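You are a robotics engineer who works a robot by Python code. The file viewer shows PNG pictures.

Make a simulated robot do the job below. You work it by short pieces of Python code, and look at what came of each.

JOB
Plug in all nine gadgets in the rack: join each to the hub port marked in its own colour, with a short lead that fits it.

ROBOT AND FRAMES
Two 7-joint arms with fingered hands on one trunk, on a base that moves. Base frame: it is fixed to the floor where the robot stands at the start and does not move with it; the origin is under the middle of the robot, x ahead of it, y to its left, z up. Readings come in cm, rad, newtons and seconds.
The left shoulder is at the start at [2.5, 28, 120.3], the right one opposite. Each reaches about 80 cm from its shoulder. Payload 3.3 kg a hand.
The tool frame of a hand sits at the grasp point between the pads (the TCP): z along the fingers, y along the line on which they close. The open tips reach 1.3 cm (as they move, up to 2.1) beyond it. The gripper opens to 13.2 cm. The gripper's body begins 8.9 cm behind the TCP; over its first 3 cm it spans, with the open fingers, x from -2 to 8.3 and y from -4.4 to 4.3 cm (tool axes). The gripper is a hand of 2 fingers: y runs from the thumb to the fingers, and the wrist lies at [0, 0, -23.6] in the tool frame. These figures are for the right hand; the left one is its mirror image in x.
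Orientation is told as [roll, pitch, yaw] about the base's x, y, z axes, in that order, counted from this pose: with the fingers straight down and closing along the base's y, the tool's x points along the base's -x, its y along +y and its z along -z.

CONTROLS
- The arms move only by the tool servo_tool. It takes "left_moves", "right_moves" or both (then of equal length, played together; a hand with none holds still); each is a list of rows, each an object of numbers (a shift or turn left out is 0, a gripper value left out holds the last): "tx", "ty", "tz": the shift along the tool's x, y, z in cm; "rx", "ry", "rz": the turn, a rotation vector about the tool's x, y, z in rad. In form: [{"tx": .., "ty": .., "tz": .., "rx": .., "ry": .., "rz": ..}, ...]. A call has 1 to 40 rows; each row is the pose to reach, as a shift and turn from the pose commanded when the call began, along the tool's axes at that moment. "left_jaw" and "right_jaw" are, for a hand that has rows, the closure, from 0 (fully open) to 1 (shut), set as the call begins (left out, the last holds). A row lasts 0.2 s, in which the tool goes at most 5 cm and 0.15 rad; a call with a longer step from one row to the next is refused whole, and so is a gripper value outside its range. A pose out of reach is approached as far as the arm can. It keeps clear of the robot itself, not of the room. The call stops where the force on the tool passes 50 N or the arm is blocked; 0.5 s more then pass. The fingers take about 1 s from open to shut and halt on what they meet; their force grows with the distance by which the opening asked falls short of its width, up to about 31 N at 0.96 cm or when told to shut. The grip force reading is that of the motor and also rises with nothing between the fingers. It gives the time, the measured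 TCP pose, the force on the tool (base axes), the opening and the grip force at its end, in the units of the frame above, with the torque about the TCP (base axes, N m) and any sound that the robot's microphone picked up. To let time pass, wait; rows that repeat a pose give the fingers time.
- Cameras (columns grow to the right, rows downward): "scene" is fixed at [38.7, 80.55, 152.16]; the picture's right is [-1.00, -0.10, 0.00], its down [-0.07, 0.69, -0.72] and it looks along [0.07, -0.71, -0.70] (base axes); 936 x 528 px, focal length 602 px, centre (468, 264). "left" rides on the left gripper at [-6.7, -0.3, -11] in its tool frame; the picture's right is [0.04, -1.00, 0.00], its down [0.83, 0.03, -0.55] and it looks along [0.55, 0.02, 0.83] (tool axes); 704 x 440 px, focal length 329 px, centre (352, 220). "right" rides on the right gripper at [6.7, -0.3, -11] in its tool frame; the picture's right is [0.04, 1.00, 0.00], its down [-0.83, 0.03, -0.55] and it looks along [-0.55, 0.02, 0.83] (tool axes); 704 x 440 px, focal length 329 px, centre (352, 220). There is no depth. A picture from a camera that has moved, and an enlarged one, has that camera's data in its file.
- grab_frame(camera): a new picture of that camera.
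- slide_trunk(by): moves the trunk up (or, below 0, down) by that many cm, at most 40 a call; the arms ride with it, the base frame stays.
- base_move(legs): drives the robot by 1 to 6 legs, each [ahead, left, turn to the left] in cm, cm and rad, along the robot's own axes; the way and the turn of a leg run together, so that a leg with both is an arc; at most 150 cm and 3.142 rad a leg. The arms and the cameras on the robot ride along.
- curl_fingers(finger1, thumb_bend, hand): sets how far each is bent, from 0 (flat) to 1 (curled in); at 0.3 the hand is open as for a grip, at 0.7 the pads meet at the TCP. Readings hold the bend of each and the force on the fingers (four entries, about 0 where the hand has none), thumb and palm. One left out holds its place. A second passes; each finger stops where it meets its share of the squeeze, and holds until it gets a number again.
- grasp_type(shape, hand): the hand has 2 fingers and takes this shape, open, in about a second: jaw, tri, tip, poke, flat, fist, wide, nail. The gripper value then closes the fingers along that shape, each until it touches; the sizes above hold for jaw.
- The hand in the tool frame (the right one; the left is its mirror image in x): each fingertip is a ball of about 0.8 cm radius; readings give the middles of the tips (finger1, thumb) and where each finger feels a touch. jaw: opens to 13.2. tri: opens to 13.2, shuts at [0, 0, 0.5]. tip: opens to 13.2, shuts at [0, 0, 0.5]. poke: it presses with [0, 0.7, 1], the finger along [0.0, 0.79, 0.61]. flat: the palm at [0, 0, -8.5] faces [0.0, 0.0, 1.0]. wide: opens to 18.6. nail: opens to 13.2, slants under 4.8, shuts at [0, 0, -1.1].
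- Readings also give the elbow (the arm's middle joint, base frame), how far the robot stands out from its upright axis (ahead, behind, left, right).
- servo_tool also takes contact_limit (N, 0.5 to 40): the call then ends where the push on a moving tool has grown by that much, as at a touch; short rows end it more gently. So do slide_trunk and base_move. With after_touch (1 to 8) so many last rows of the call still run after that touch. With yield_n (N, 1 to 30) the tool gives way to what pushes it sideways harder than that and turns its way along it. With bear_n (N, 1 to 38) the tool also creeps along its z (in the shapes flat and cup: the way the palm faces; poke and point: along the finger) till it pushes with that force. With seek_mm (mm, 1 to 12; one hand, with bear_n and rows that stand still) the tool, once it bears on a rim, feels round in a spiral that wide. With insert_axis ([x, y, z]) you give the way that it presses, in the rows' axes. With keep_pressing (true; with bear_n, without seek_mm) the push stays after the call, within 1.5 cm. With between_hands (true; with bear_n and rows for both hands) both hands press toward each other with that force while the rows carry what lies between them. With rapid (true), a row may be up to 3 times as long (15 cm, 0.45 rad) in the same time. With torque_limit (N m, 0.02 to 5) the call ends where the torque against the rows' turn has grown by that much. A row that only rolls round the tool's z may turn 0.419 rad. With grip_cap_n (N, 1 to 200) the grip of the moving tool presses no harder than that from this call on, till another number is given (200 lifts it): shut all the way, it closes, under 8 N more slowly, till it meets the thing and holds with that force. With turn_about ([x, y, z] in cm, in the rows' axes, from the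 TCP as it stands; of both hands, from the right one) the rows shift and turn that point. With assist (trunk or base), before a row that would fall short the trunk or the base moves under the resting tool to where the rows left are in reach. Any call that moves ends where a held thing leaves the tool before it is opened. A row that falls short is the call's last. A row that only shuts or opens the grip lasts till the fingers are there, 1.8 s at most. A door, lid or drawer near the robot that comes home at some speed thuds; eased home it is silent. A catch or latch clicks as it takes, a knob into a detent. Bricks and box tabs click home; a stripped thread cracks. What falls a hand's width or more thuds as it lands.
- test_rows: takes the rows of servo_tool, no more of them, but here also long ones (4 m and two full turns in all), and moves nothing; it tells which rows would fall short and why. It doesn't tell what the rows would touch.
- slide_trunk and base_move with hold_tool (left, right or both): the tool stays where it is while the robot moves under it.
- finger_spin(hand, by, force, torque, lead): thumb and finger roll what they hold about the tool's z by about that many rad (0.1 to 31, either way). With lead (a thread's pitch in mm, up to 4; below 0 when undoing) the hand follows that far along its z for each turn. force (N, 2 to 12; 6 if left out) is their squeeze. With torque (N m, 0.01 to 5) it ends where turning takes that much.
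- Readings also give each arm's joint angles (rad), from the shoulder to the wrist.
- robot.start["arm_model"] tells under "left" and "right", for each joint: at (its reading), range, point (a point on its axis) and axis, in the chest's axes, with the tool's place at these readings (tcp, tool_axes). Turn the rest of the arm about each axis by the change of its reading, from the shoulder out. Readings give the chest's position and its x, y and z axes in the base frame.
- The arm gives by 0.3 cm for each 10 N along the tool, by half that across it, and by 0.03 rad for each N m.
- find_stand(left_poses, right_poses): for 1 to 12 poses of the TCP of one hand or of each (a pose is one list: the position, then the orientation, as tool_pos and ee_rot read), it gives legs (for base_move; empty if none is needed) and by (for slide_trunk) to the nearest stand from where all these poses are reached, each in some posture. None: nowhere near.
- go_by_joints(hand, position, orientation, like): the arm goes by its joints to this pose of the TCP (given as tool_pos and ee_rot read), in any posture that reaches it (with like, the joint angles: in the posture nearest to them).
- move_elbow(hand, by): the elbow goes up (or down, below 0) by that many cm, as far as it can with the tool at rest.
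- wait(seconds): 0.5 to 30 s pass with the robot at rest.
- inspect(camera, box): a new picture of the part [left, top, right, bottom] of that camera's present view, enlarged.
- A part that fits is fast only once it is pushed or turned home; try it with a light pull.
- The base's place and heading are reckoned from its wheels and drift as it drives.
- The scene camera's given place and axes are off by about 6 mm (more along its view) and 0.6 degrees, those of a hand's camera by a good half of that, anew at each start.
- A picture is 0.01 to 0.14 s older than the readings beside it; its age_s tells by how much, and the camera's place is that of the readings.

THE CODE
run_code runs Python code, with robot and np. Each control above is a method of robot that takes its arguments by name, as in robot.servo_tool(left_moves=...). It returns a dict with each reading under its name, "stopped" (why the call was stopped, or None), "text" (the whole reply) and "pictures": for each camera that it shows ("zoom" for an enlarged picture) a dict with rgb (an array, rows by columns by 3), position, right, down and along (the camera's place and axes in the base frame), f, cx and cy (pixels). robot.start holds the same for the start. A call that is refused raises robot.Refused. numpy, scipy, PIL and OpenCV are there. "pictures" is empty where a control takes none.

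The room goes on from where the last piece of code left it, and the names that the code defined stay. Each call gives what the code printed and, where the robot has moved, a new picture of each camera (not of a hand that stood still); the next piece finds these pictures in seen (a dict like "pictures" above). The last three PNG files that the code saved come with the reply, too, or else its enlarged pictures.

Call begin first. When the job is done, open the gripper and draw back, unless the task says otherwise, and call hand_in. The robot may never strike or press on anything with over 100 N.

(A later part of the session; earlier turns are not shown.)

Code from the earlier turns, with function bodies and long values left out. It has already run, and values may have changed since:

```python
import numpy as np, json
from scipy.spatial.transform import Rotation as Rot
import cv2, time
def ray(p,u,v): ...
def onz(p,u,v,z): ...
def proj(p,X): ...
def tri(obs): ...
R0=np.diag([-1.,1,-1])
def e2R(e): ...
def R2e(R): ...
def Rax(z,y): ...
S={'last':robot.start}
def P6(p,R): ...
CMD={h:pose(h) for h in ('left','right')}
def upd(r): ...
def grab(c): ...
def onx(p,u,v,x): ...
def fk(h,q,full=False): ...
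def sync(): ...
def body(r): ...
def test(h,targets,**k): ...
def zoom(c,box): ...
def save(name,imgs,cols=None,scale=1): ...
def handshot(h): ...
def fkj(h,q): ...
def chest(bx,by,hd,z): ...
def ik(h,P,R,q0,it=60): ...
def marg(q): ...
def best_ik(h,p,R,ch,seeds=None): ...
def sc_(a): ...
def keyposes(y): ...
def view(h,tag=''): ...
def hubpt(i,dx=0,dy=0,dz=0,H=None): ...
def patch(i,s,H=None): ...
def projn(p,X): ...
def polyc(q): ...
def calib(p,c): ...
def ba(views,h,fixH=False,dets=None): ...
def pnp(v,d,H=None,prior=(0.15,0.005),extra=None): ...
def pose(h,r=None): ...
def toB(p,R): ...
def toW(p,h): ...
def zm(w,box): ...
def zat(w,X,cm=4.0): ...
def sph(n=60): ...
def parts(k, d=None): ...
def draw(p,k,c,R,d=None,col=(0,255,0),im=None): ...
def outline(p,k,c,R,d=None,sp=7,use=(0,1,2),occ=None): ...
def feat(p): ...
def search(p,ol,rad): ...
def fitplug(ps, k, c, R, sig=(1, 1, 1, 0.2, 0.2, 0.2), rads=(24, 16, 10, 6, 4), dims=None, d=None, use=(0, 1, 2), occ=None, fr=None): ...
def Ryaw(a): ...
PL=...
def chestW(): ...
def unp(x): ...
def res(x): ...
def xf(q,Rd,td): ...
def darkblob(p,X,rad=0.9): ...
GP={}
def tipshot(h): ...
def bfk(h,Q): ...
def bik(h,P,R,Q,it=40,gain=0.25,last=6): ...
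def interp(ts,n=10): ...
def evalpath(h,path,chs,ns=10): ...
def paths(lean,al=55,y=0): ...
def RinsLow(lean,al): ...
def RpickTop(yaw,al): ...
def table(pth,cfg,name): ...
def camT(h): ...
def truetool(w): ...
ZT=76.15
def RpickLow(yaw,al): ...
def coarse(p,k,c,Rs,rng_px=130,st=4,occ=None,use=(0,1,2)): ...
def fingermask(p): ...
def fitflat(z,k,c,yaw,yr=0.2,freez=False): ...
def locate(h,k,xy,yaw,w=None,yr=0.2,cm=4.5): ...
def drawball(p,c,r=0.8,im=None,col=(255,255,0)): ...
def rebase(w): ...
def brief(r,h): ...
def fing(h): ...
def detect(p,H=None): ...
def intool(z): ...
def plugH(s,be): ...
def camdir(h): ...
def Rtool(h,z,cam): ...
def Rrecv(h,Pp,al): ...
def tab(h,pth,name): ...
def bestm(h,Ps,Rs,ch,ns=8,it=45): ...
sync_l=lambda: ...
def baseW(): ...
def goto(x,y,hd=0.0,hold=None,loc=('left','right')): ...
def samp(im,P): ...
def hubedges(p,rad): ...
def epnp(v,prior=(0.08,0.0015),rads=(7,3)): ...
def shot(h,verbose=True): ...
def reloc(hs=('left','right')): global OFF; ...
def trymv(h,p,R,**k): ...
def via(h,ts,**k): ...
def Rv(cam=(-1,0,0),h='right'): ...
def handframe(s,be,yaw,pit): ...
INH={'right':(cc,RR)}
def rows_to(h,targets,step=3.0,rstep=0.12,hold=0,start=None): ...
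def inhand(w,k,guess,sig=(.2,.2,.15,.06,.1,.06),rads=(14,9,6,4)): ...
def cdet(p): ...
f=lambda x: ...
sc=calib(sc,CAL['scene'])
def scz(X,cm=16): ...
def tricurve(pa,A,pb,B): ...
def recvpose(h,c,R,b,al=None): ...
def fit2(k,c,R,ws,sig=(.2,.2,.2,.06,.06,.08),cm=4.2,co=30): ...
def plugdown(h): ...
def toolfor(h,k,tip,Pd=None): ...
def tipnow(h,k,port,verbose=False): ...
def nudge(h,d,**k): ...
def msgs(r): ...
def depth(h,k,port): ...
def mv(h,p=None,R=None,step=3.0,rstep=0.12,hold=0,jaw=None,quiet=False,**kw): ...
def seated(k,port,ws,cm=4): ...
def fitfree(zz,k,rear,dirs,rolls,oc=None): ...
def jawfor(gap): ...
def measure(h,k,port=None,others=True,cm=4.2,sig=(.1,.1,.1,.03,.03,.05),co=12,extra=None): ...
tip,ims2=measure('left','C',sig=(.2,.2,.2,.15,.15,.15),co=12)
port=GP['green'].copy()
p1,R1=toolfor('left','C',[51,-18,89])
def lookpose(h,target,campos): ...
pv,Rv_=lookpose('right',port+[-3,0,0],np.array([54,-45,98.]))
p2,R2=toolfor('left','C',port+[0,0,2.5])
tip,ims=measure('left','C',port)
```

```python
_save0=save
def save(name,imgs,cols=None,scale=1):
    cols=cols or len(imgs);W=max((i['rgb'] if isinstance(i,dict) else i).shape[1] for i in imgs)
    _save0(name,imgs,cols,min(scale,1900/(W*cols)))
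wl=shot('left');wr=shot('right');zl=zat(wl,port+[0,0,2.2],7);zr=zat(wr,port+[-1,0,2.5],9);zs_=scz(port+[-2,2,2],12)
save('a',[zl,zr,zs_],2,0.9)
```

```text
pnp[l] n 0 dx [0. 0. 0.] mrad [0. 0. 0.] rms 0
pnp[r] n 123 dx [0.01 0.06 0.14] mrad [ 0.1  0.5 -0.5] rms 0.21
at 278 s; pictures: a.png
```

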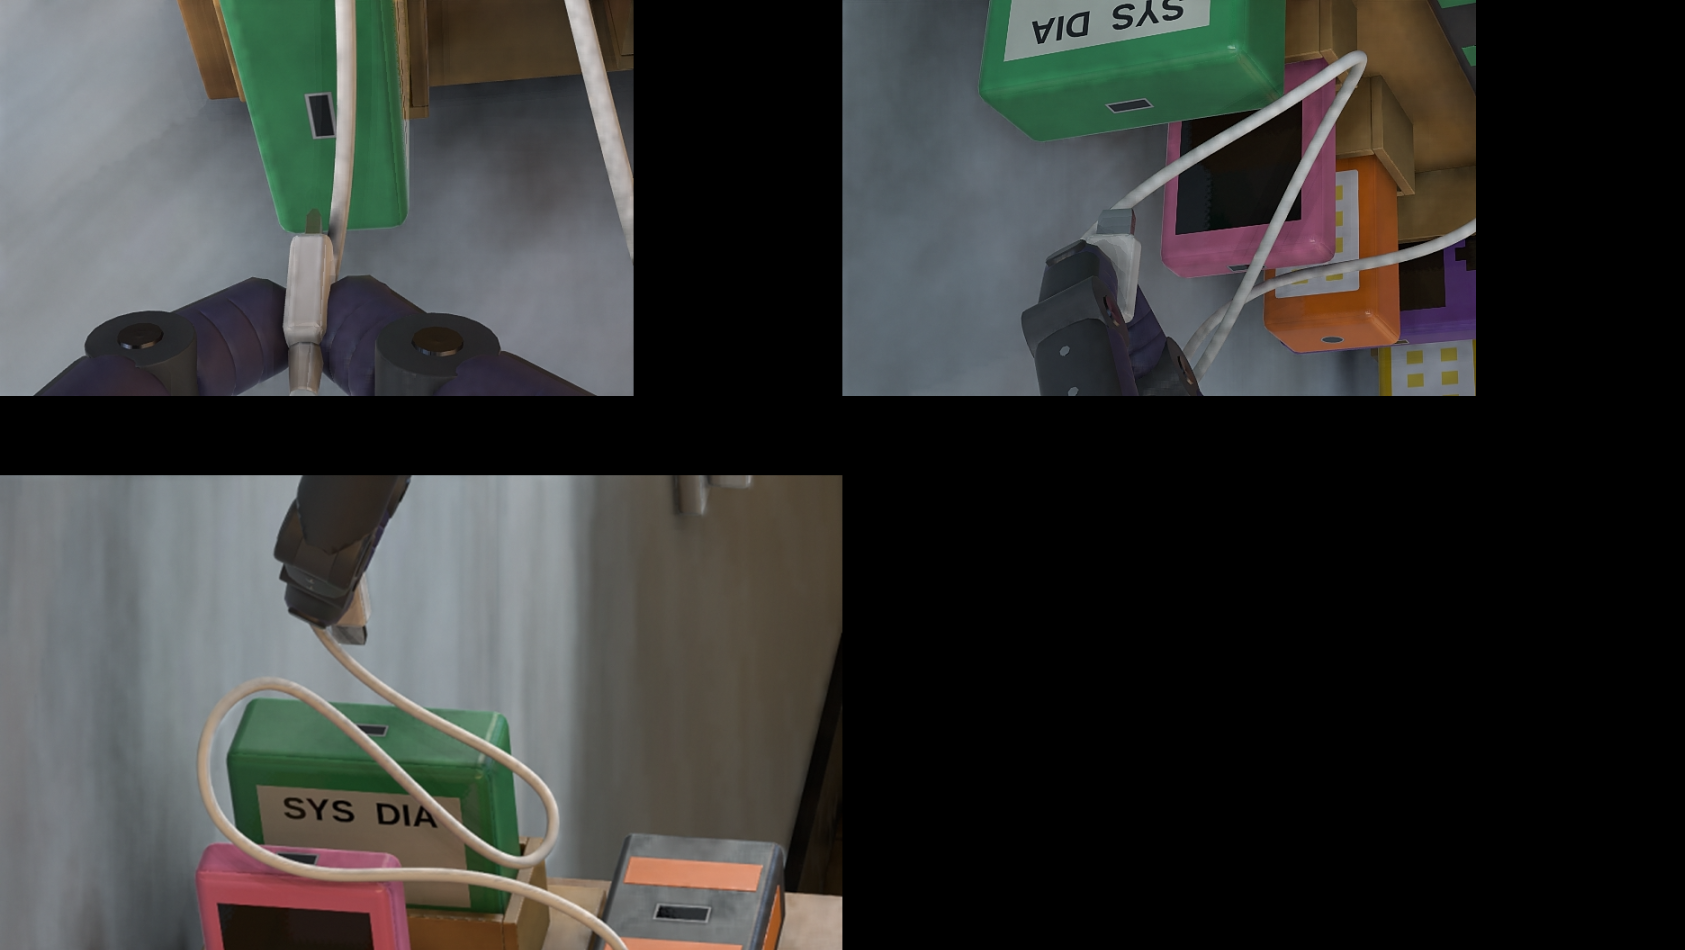

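```python
k9=1/0.9
print([ (onz(zl,u*k9,v*k9,port[2])-port)[:2].round(2) for u,v in [(309,96),(328,96),(333,136),(314,136),(305,93),(331,93),(336,139),(311,139)]])
RIM={'C':(0.45,0.17),'A':(0.63,0.27),'B':0.31}
def rimpts(k,port,n=14):
    if k=='B':
        a=np.linspace(0,2*np.pi,3*n,endpoint=False);N=np.column_stack([np.cos(a),np.sin(a),0*a]);return port+RIM[k]*N,N
    a,b=RIM[k];P=[];N=[]
    for s in (-1,1):
        for t in np.linspace(-.85,.85,n):P.append([t*a,s*b,0]);N.append([0,s,0])
        for t in np.linspace(-.7,.7,n//2):P.append([s*a,t*b,0]);N.append([s,0,0])
    return port+np.array(P),np.array(N,float)
def rimfit(z,k,port,rng_=40):
    # returns the pixel shift of the real port against the predicted one
    g=cv2.GaussianBlur(z['rgb'].astype(np.float32),(0,0),0.8);L=np.log(g.min(2)+15)
    P,N=rimpts(k,port);a=projn(z,P-0.03*N);b=projn(z,P+0.035*N);s=np.arange(-rng_,rng_+1,1.);D=np.stack(np.meshgrid(s,s),-1).reshape(-1,2)
    def scr(D):
        va=samp(L,a[None]+D[:,None]);vb=samp(L,b[None]+D[:,None]);return np.clip(vb-va,-0.2,0.9).mean(1)
    v=scr(D);d=D[v.argmax()];s=np.arange(-4,4.1,.25);D=d+np.stack(np.meshgrid(s,s),-1).reshape(-1,2);v=scr(D);m=v>v.max()*0.97;d=D[m].mean(0)
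    return d,float(v.max())
def drawrim(z,k,port,d=(0,0),im=None):
    im=z['rgb'].copy() if im is None else im
    for u in projn(z,rimpts(k,port)[0])+d-.5:cv2.circle(im,(int(u[0]*16),int(u[1]*16)),12,(255,0,0),-1,cv2.LINE_AA,4)
    return im
def tipoff(k): return PL[k]['L']/2+PL[k]['l']
def align(h,k,port,side=None,show=False):
    # tip minus port, from the hand's own view of the port (+ hub marks, + a side view of the plug)
    w=shot(h,False);pt,Rt=truetool(w);ct,Rp=INH[h];c=pt+Rt@ct;R=Rt@Rp;z=zat(w,(port+c)/2,3.6);occ=fingermask(z)
    cc,RR,_,q=fitplug([z],k,c,R,sig=(.05,.015,.05,.015,.025,.015) if k!='B' else (.05,.015,.05,.001,.025,.015),rads=(8,5,4),occ=[occ])
    d,sv=rimfit(z,k,port);o,dr=ray(z,*(proj(z,port)+d));A=np.eye(3)/(0.03 if w['n']>60 else 0.09)**2;b=np.zeros(3);ims=[drawrim(z,k,port,d,draw(z,k,cc,RR))]
    if sv>0.25:
        M=(np.eye(3)-np.outer(dr,dr))/0.012**2;A=A+M;b=b+M@(port-o)
    ss=None
    if side is not None:
        zs=zat(side,(port+c)/2,4.2) if 'hand' in side else scz((port+c)/2,5);os_=fingermask(zs)
        uv,_,ss=coarse(zs,k,cc,[RR],20,1,occ=os_,use=(0,1));o2,d2=ray(zs,*uv)
        M=(np.eye(3)-np.outer(d2,d2))/0.04**2;A=A+M;b=b+M@(o2-cc)
    e=np.linalg.solve(A,b);tip=cc+e+RR[:,0]*tipoff(k)
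    if side is not None: ims.append(drawrim(zs,k,port,im=draw(zs,k,cc+e,RR)))
    print('tip-port',(tip-port).round(3),'axis',RR[:2,0].round(3),'yaw',round(RR[1,1]*np.sign(RR[0,1]),3),'| e',e.round(2),'inhand d',(R.T@(cc-c)).round(2),'rim',round(sv,2),'q',round(q,2),'side',ss and round(float(ss),3),'n',w['n'])
    return tip,ims,(pt+e,Rt,cc+e,RR)
tip,ims,st=align('left','C',port,wr);save('a',ims)
```

```text
[array([-0.46, -0.22]), array([-0.42,  0.13]), array([0.53, 0.1 ]), array([ 0.49, -0.27]), array([-0.53, -0.29]), array([-0.48,  0.2 ]), array([0.61, 0.15]), array([ 0.56, -0.35])]
tip-port [0.129 0.072 2.645] axis [ 0.004 -0.004] yaw 0.003 | e [-0.01  0.04 -0.04] inhand d [-0.01  0.   -0.  ] rim 0.75 q 0.98 side 0.014 n 0
at 278 s; pictures: a.png
```

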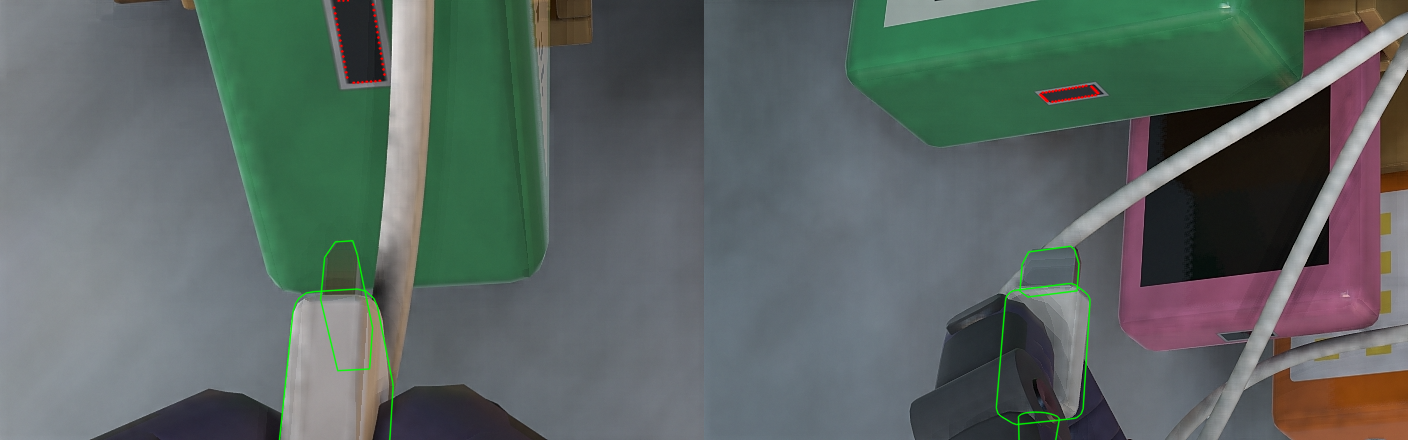

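```python
RIM['C']=(0.47,0.18)
def servo_port(h,k,port,side,heights,tip=None,tol=0.035):
    if tip is None: tip,ims,st=align(h,k,port,side)
    for hz in heights:
        for it in range(3):
            e=port+[0,0,hz]-tip
            if it and np.abs(e[:2]).max()<(tol if hz==heights[-1] else 0.3):break
            r=nudge(h,e,step=0.4,contact_limit=2.5)
            tip,ims,st=align(h,k,port,side)
            if r['stopped']: return tip,ims,False
    return tip,ims,True
tip,ims,ok=servo_port('left','C',port,wr,(0.8,0.25),tip);save('a',ims)
```

```text
tip-port [ 0.02  -0.003  0.786] axis [ 0.003 -0.   ] yaw -0.006 | e [-0.01  0.12 -0.06] inhand d [-0.02  0.    0.  ] rim 0.88 q 0.97 side 0.018 n 0
tip-port [-0.042 -0.011  0.242] axis [0.002 0.002] yaw -0.004 | e [-0.02  0.08 -0.03] inhand d [-0.03  0.    0.01] rim 0.72 q 0.9 side 0.017 n 0
tip-port [-0.02  -0.025  0.244] axis [0.002 0.001] yaw -0.004 | e [-0.01  0.07 -0.07] inhand d [-0.03  0.    0.  ] rim 0.73 q 0.93 side 0.017 n 0
at 281 s; pictures: scene, left, a.png
```

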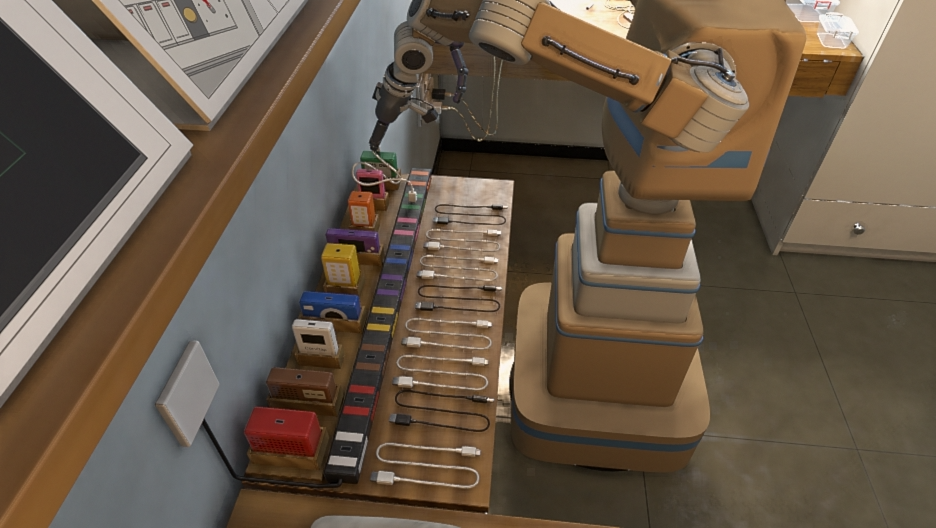

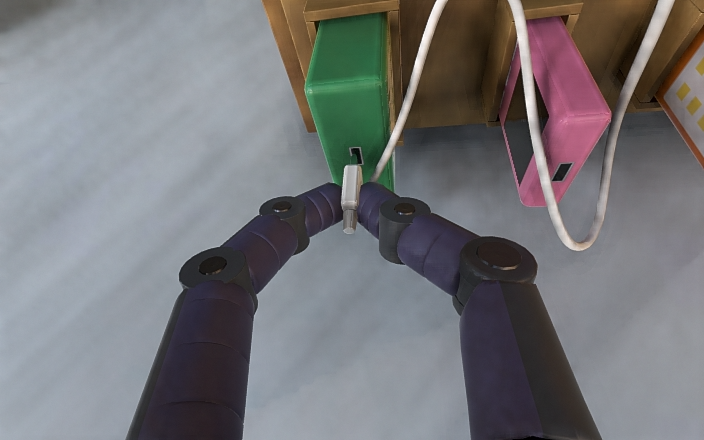

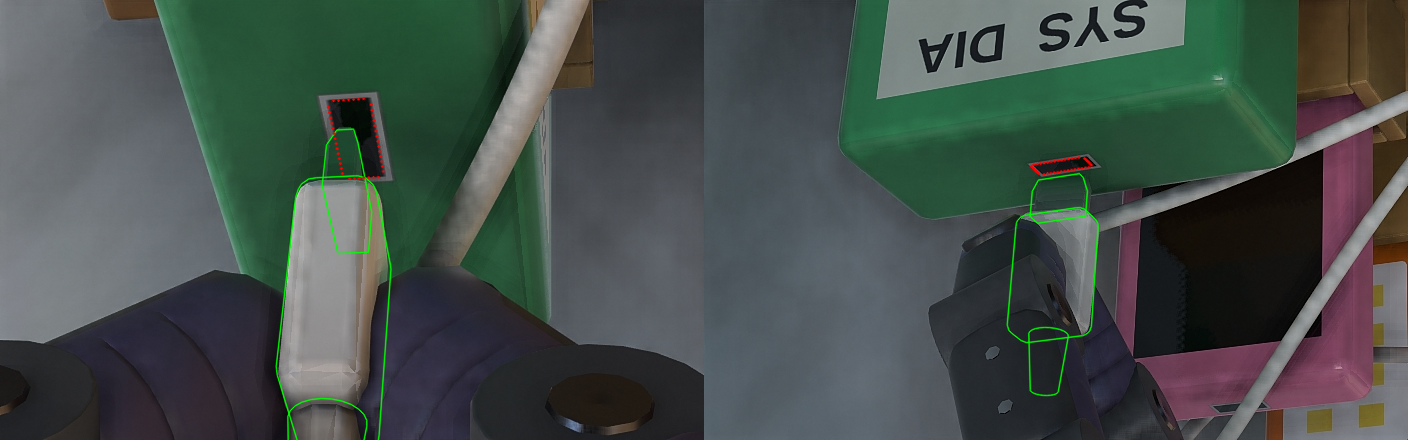

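```python
def push(h,k,port,z0,fmax=15,cap=20,maxtravel=2.2):
    z=z0;snap=False;log=[];capped=False;zs=pose(h)[0][2];tr=0
    while tr<maxtravel:
        kw={}
        if not capped and z0+pose(h)[0][2]-zs<-0.25: kw={'grip_cap_n':cap,'jaw':1.0};capped=True
        r=nudge(h,[0,0,-0.15],hold=2,**kw);tr+=0.15;F=r[h+'_wrist_force'];z=z0+pose(h)[0][2]-zs
        log.append(f'{z:.2f}:{F[2]:.1f}')
        if 'snap' in r['text']:snap=True
        if r['stopped'] or F[2]>fmax or (snap and F[2]>6 and 'snap' not in r['text']) or (F[2]>5 and z>-0.12) or np.hypot(F[0],F[1])>6:break
    print('push',log,'F',F,'snap',snap);return snap
snap=push('left','C',port,tip[2]-port[2]);fing('left')
wl=shot('left');ims=seated('C',port,[wr,sc]);save('a',[zat(wl,port+[0,0,1],3.6)]+ims,3)
```

```text
>> ['heard: snap']
push ['0.12:-0.3', '0.11:1.0', '-0.11:2.4', '-0.01:4.7', '-0.19:5.7', '-0.38:7.2', '-0.37:8.8', '-0.44:9.5', '-0.55:12.8', '-0.55:13.2', '-0.71:13.3', '-0.74:16.1'] F [1.9, 2.0, 16.1] snap True
  tips [[0.06, 0.94, 0.6], [-0.05, -0.33, 0.33]] ff [22.6, 0.0, 0.1, 0.0, 24.9, 0.0] touch [[-0.02, 0.6, 0.44], [0.01, -0.09, 0.42]] bend [0.69, 0.7]
pnp[l] n 0 dx [0. 0. 0.] mrad [0. 0. 0.] rms 0
seated gap -0.154 xy [ 0.08 -0.01] axis [ 0.01 -0.   -1.  ] q 0.95
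at 290 s; pictures: scene, left, a.png
```

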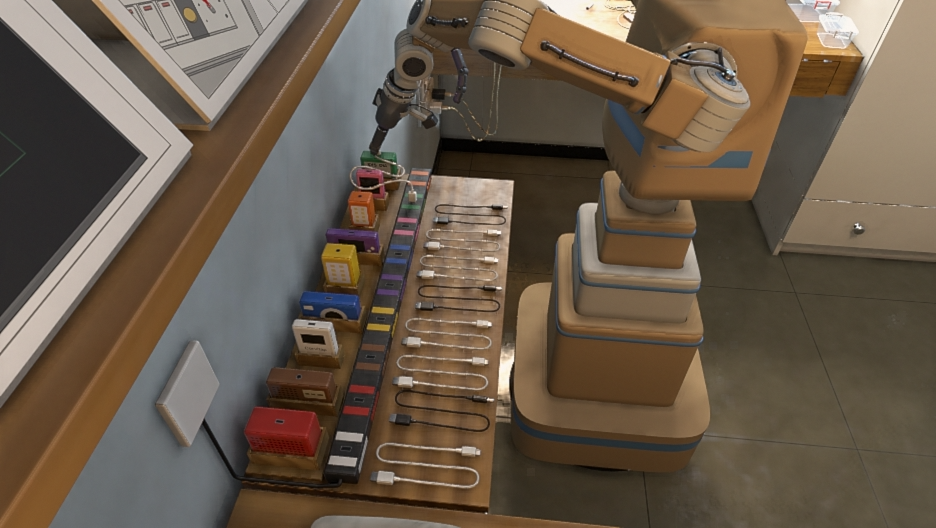

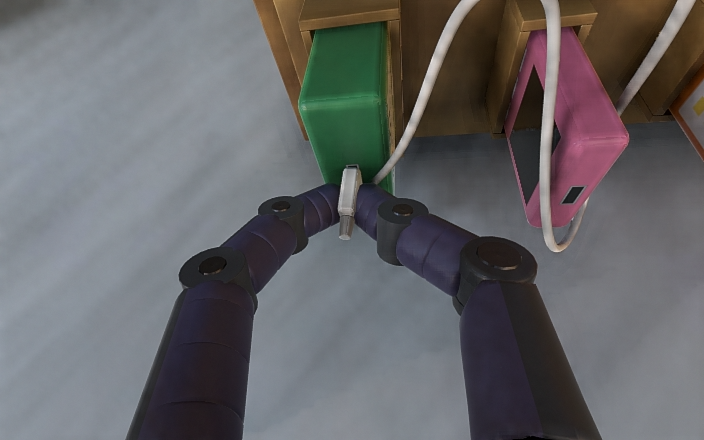

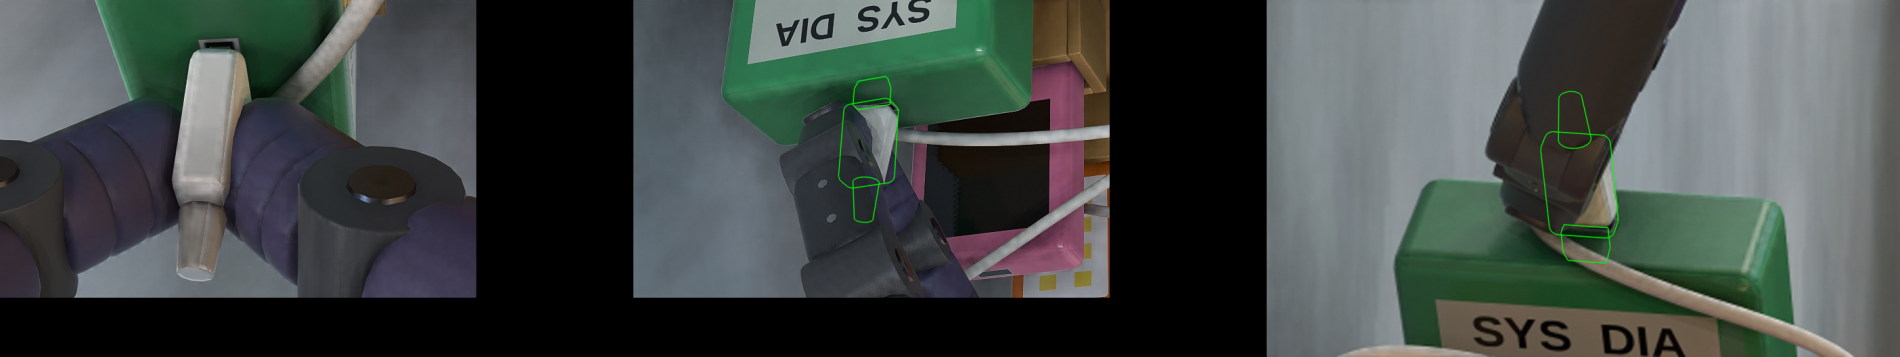

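```python
def unload(h):
    for i in range(8):
        F=S['last'][h+'_wrist_force'][2]
        if F<3.0:break
        nudge(h,[0,0,min(0.5,F*0.035)],hold=2)
    print('unloaded',S['last'][h+'_wrist_force'])
unload('left')
r=mv('left',jaw=jawfor(3.2),hold=4,grip_cap_n=200)
p,R=CMD['left'];r=mv('left',p-2.5*R[:,2]+[-0.5,0,0],step=0.5,contact_limit=2.5)
wl=shot('left');ims=seated('C',port,[wr,wl,sc]);save('a',ims,3)
```

```text
unloaded [0.9, 0.4, 2.4]
l [ 67.59 -20.02  85.63] [0.089 0.414 3.055] F [0.1, -0.2, -0.7] M [-0.03, -0.02, 0.01] gap 3.34 gf 0.0 q [ 1.98 -0.08 -2.18  1.14 -0.87  0.22  1.24]
l [ 66.11 -19.74  88.03] [0.089 0.414 3.055] F [0.2, 0.9, 0.3] M [0.0, 0.02, 0.05] gap 3.34 gf 0.0 q [ 2.06 -0.04 -2.17  1.26 -0.88  0.22  1.3 ]
pnp[l] n 0 dx [0. 0. 0.] mrad [0. 0. 0.] rms 0
seated gap -0.005 xy [ 0.01 -0.04] axis [-0.02  0.01 -1.  ] q 0.97
at 296 s; pictures: scene, left, a.png
```

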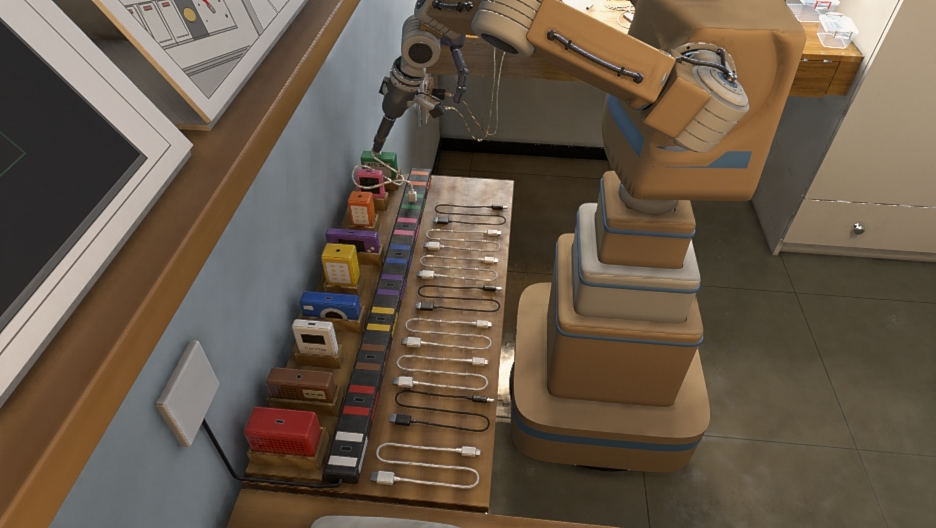

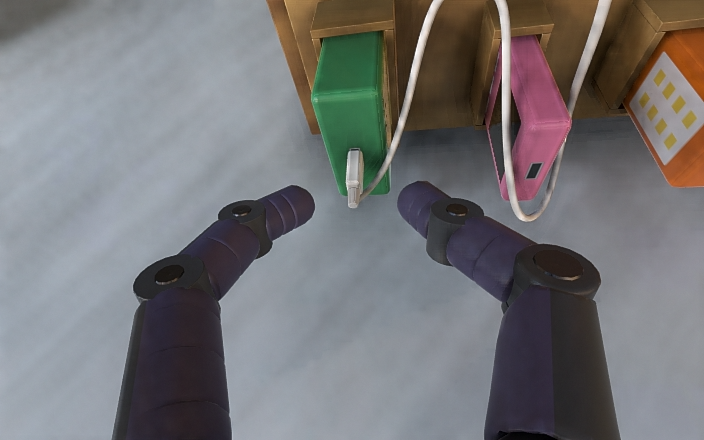

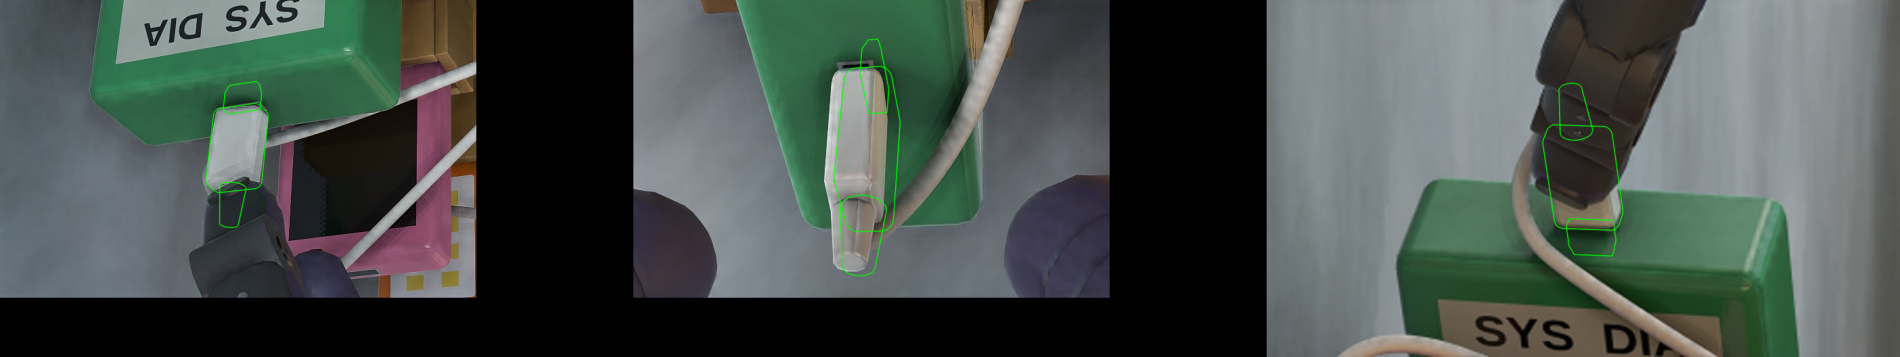

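```python
p,R=CMD['left'];mv('left',p-6*R[:,2]+[-1,0,0],step=1.5,contact_limit=3,quiet=True)
mv('left',[52,-12,96],Rtool('left',[0.1,0,-1],[-1,0,0]),jaw=0.1,hold=2)
wl=shot('left');wr=shot('right');ims=seated('C',port,[wr,wl,sc]);save('a',ims,3);save('b',[scz([64,-13,84],16),zat(wr,[64,-13,84],16)])
```

```text
l [ 51.89 -12.09  95.85] [ 0.004  0.094 -3.14 ] F [0.1, 0.0, 0.0] M [0.0, -0.02, -0.03] gap 11.95 gf 0.1 q [ 2.35  0.19 -1.99  1.68 -1.2   0.57  1.48]
pnp[l] n 196 dx [ 0.06 -0.01 -0.07] mrad [ 0.4 -0.1 -2.1] rms 0.16
pnp[r] n 122 dx [-0.01  0.06  0.16] mrad [ 0.2  0.7 -0.5] rms 0.21
seated gap 0.004 xy [ 0.02 -0.01] axis [-0.06 -0.   -1.  ] q 0.98
at 300 s; pictures: scene, left, a.png, b.png
```

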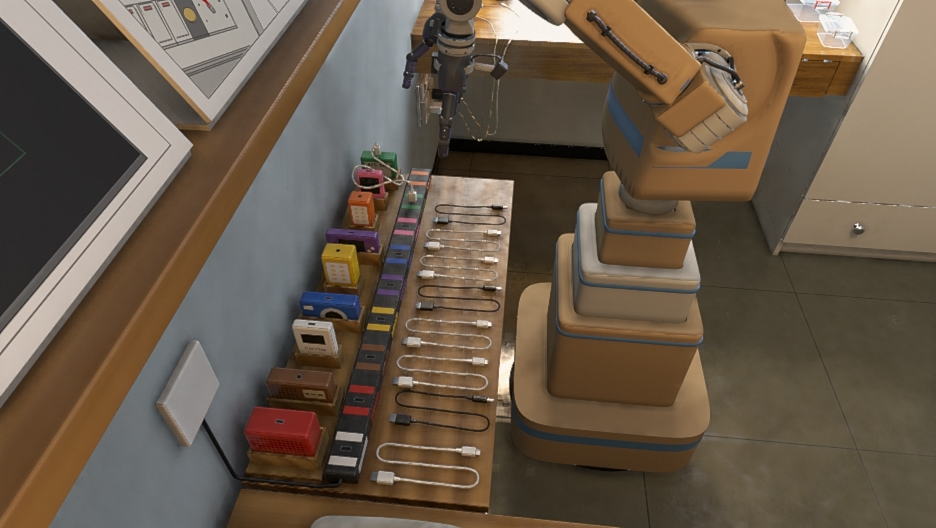

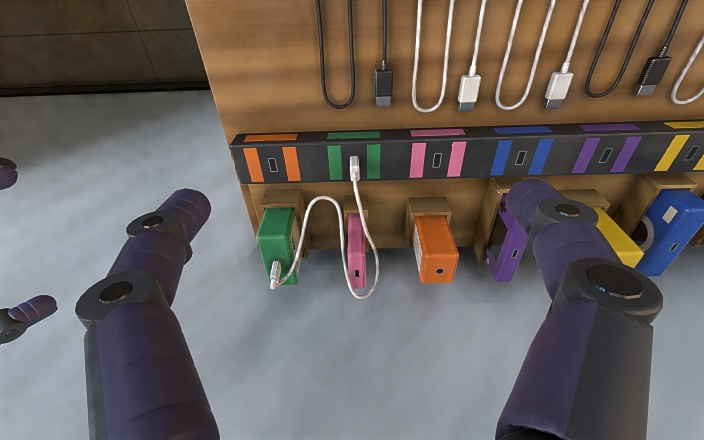

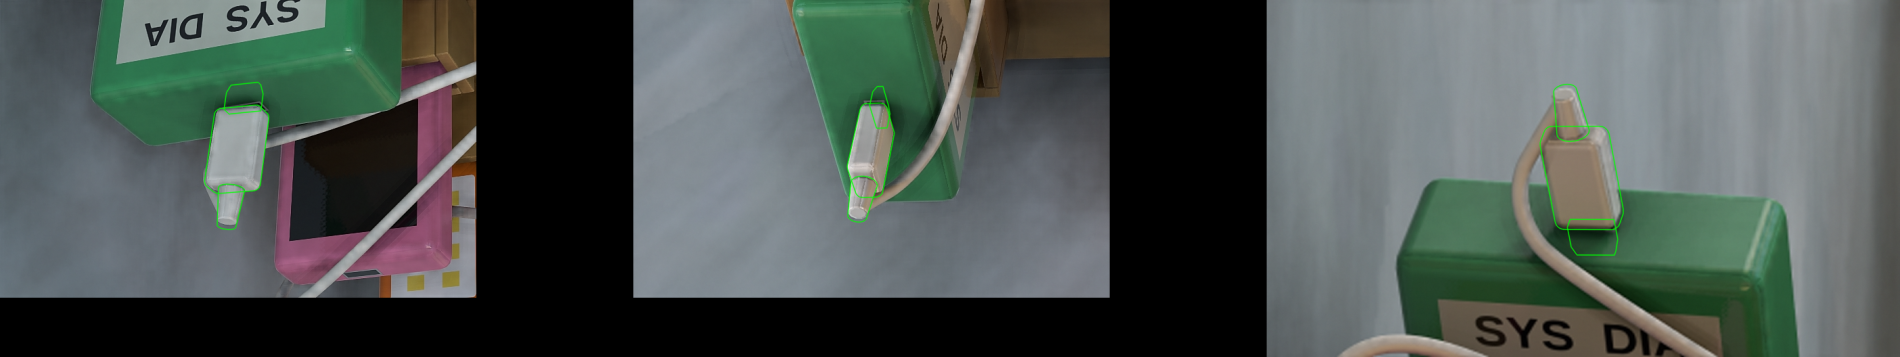

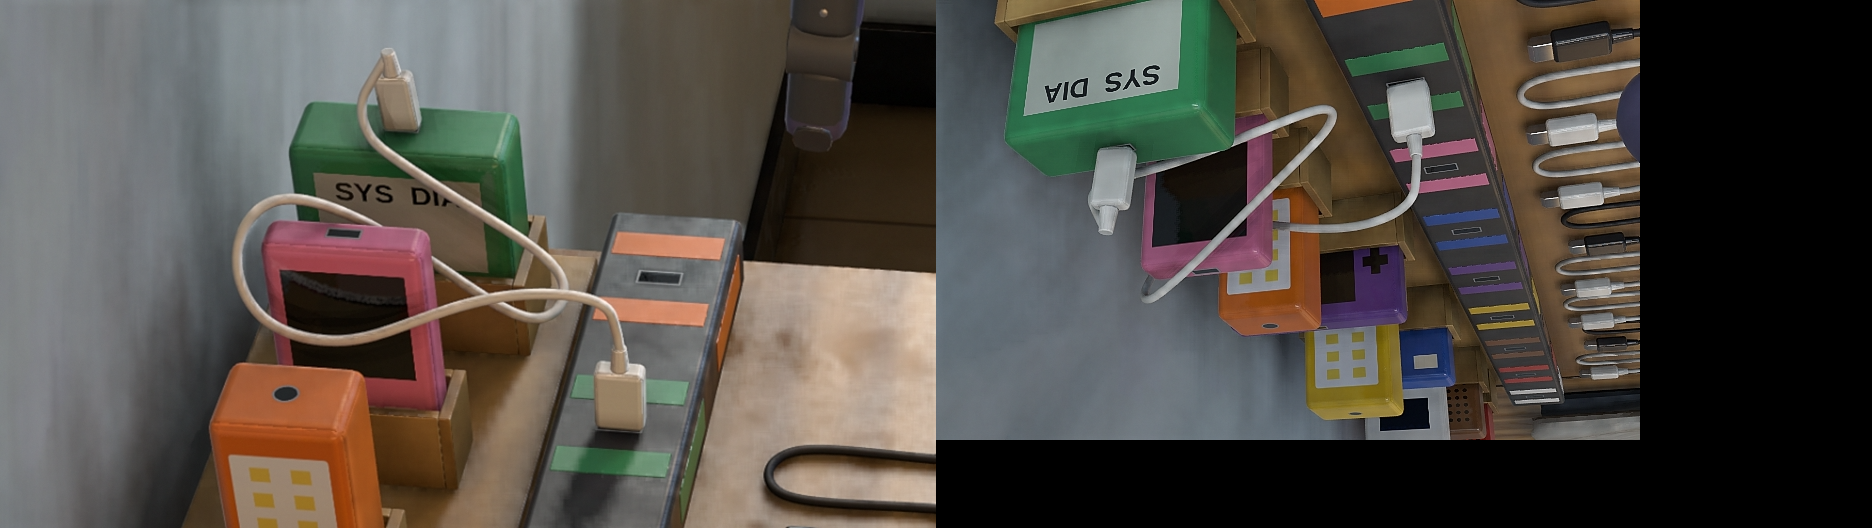

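```python
SG={'left':1.,'right':-1.};OTH={'left':'right','right':'left'}
def shape(h,s):
    if S['last'][h+'_shape']!=s: upd(robot.grasp_type(shape=s,hand=h))
def park(h,z=96,x=45,dy=20):
    b=baseW();return via(h,[([x,b[1]+SG[h]*dy,z],Rv(h=h))],quiet=True)
def pickR(h,yaw):
    d=np.array([np.cos(yaw),np.sin(yaw),0]);return Rtool(h,[0,0,-1],-d if d[0]>0 else d)
def hover(h,k,xy,yaw,yr=0.2,hz=3.8,R=None):
    shape(h,'nail');Rk=pickR(h,yaw) if R is None else R
    if not via(h,[([xy[0],xy[1],max(ZT+hz+4,min(CMD[h][0][2],88))],Rk),([xy[0],xy[1],ZT+hz],Rk)],jaw=jawfor(PL[k]['W']+0.55),hold=2,grip_cap_n=200,quiet=True): return None
    w=shot(h);rebase(w);c,yw,im,z=locate(h,k,xy,yaw,w,yr=yr,cm=5);return c,yw,im,z
def pick(h,k,c,yw,a=0.3,cap=5,R=None):
    Pl=Ryaw(yw);Rk=pickR(h,yw) if R is None else R;tgt=c+a*Pl[:,0];tgt[2]=ZT+0.68-1.11
    mv(h,tgt+[0,0,1.3],Rk,step=1,hold=2,quiet=True)
    w=shot(h,False);pt,Rt=truetool(w);c2,y2,im,z=locate(h,k,c[:2],yw,w,yr=0.0);CMD[h]=(pt,Rt)
    if np.linalg.norm(c2-c)>0.3: print('plug moved?');return None,[im]
    tgt=c2+a*Pl[:,0];tgt[2]=ZT+0.68-1.11
    mv(h,tgt+[0,0,0.9],Rk,step=0.4,hold=1,quiet=True)
    r=mv(h,tgt+[0,0,-0.4],Rk,step=0.15,contact_limit=2.5,quiet=True);print('touch z',(pose(h)[0][2]-tgt[2]).round(2))
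    r=mv(h,jaw=1.0,hold=7,grip_cap_n=cap,bear_n=3,quiet=True);fing(h)
    r=mv(h,CMD[h][0]+[0,0,2.4],step=0.8,hold=2);fing(h)
    INH[h]=(Rk.T@(c2-tgt)*[1,1,0]+[0,0,-1.11+0.68-PL[k]['T']/2+0.06],Rk.T@Pl)
    w=shot(h,False);cc,RR,q,z,occ=inhand(w,k,INH[h],sig=(.2,.15,.06,.04 if k!='B' else .001,.08,.06));pt,Rt=truetool(w);CMD[h]=(pt,Rt)
    print('in hand',(Rt.T@(cc-pt)).round(2),'rot',Rot.from_matrix(INH[h][1].T@Rt.T@RR).as_rotvec().round(2),'q',round(q,2));INH[h]=(Rt.T@(cc-pt),Rt.T@RR)
    return min(r[h+'_finger forces'][0],r[h+'_finger forces'][4])>1.5 and not r['stopped'],[im,draw(z,k,cc,RR)]
via('right',[([48,-40,97],e2R([0,-0.1,0.4])),([45,-44,96],R0)],quiet=True)
mv('left',[47,-10,96],Rv(h='left'),quiet=True)
goto(10.5,-14)
o=hover('left','A',[53.0,-9.65],0.03);cP,yP=o[:2];save('a',[o[2]])
```

```text
base [  9.996 -14.702  -0.   ]
reloc n 289 d [0.023 0.22  0.   ] rms 0.18 base [ 10.019 -14.512   0.   ]
pnp[l] n 81 dx [ 0.03 -0.1   0.01] mrad [ 0.1  0.7 -1.1] rms 0.14
rebase [-0.048  0.09  -0.069] [ 0.001 -0.    -0.003]
A [53.014 -9.543 76.537] yaw -0.002 q 0.96 score 0.042
at 312 s; pictures: scene, right, left, a.png
```

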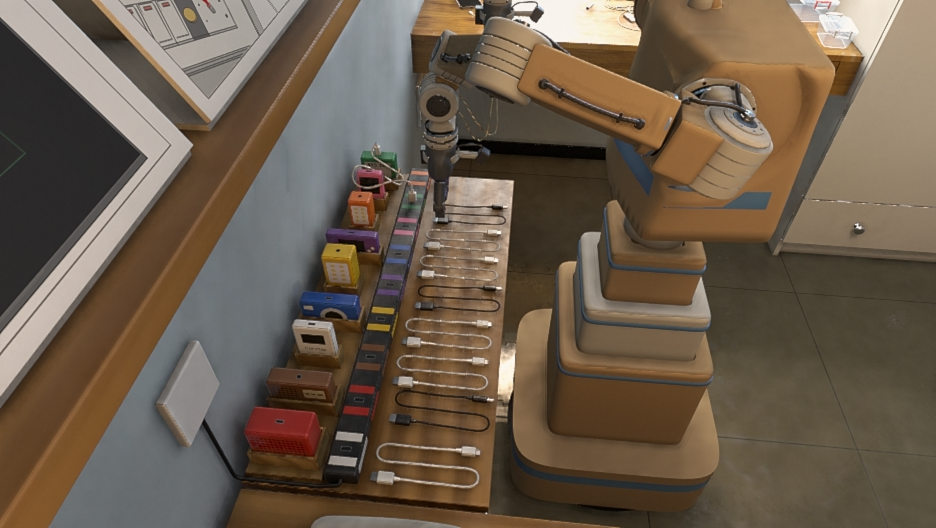

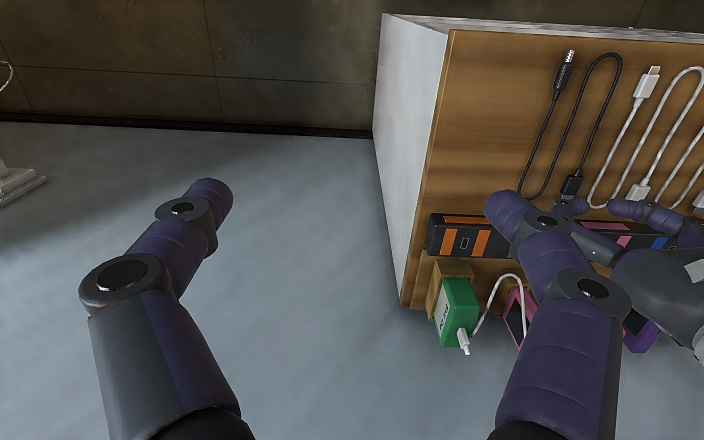

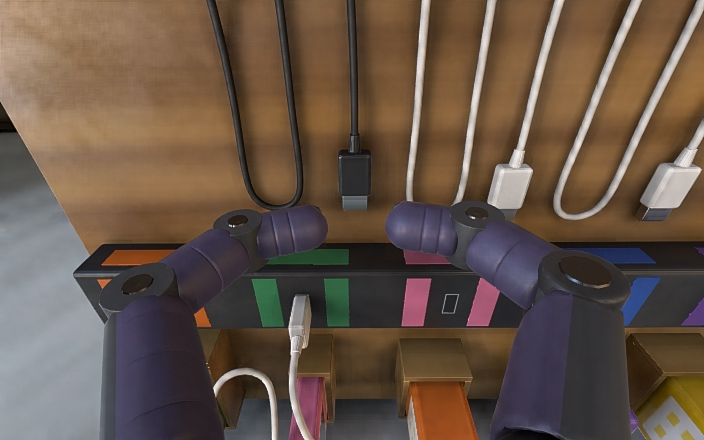

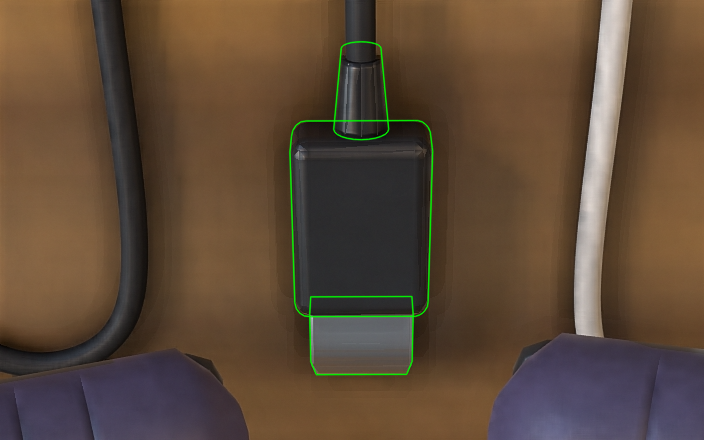

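```python
def present(h,k,Hp,Pp):
    ct,Rp=INH[h];Rk=Pp@Rp.T;pk=np.array(Hp)-Rk@ct;p0,R0_=CMD[h]
    mid=np.array([p0[0]*.6+pk[0]*.4,p0[1]*.6+pk[1]*.4,max(p0[2],pk[2]-3)]);Rm=R0_@Rot.from_rotvec(Rot.from_matrix(R0_.T@Rk).as_rotvec()*0.3).as_matrix()
    ok=via(h,[(mid,Rm),(pk,Rk)],step=1.5,rstep=0.1);fing(h)
    f=S['last'][h+'_finger forces'];return ok and min(f[0],f[4])>1.5
def plugW(h):
    pt,Rt=CMD[h];return pt+Rt@INH[h][0],Rt@INH[h][1]
def approach(pk,k,b=-0.3,al=28,back=7):
    h=OTH[pk];c,R=plugW(pk);shape(h,'jaw');pr_,Rr=recvpose(h,c,R,b,al);side=Rr[:,0]*camdir(h);pre=pr_-back*Rr[:,2]+0.8*side
    if not via(h,[(pre+[0,SG[h]*3,3],Rr),(pre,Rr)],jaw=jawfor(3.1),grip_cap_n=200,hold=1):return None
    w=shot(h);wp=shot(pk);rebase(w);pt,Rt=truetool(wp);CMD[pk]=(pt,Rt);c,R=plugW(pk)
    cc,RR,ims=fit2(k,c,R,[wp,w],sig=(.15,.15,.15,.05 if k!='B' else .001,.08,.06),co=30);INH[pk]=(Rt.T@(cc-pt),Rt.T@RR);return ims
ok,ims=pick('left','A',cP,yP)
if ok: ok=present('left','A',[52,-14.5,86],handframe(1,45,-0.35,0.15))
if ok: ims+=approach('left','A') or []
save('a',ims,2,0.8)
```

```text
A [53.028 -9.546 76.535] yaw -0.001 q 0.88 score 0.036
  >> ["stopped in row 8 (left hand): the force on the tool changed by as much as was asked; the commanded pose now lies on the row's line, as far along as th"]
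touch z -0.0
  tips [[0.02, 1.37, -1.14], [0.0, -1.47, -1.29]] ff [3.7, 0.0, 0.0, 0.0, 3.7, 0.0] touch [[-0.04, 0.62, -1.13], [-0.03, -0.85, -1.1]] bend [0.72, 0.56]
l [53.38 -9.5  77.96] [0.002 0.004 3.141] F [-0.4, -0.5, -1.2] M [-0.01, 0.0, -0.01] gap 1.28 gf 4.7 q [ 1.89 -0.17 -2.16  1.25 -1.02  0.43  1.47]
  tips [[0.04, 1.28, -1.12], [0.0, -1.47, -1.29]] ff [3.7, 0.0, 0.0, 0.1, 3.5, 0.0] touch [[0.05, 0.7, -1.04], [-0.02, -0.8, -1.02]] bend [0.72, 0.56]
in hand [-0.28 -0.05 -0.71] rot [-0.03  0.    0.01] q 0.96
l [ 52.   -14.76  85.23] [-0.227 -0.78  -1.788] F [-1.0, 0.5, 0.1] M [0.06, -0.01, 0.0] gap 1.28 gf 5.3 q [ 1.62  0.09 -1.66  0.89 -1.21  0.81  2.19]
  tips [[0.04, 1.28, -1.12], [0.0, -1.47, -1.29]] ff [3.5, 0.0, 0.0, 0.0, 3.3, 0.0] touch [[0.0, 0.67, -1.15], [-0.02, -0.78, -1.03]] bend [0.72, 0.56]
r [ 47.12 -17.7   91.31] [ 0.796 -0.2   -0.695] F [0.2, 1.2, 0.3] M [-0.01, 0.0, -0.01] gap 3.0 gf 0.1 q [ 2.58 -0.09 -2.44  2.46 -0.25 -0.68  2.76]
pnp[r] n 79 dx [ 0.03 -0.14 -0.02] mrad [ 1.1  0.3 -0.8] rms 0.18
pnp[l] n 53 dx [-0.06 -0.01 -0.09] mrad [ 0.1 -0.4  0.2] rms 0.13
rebase [0.008 0.052 0.169] [ 0.001 -0.002  0.002]
fit2 d [ 0.068 -0.    -0.134] rot [ 0.01  -0.022  0.007] q 0.9
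at 331 s; pictures: scene, right, left, a.png
```

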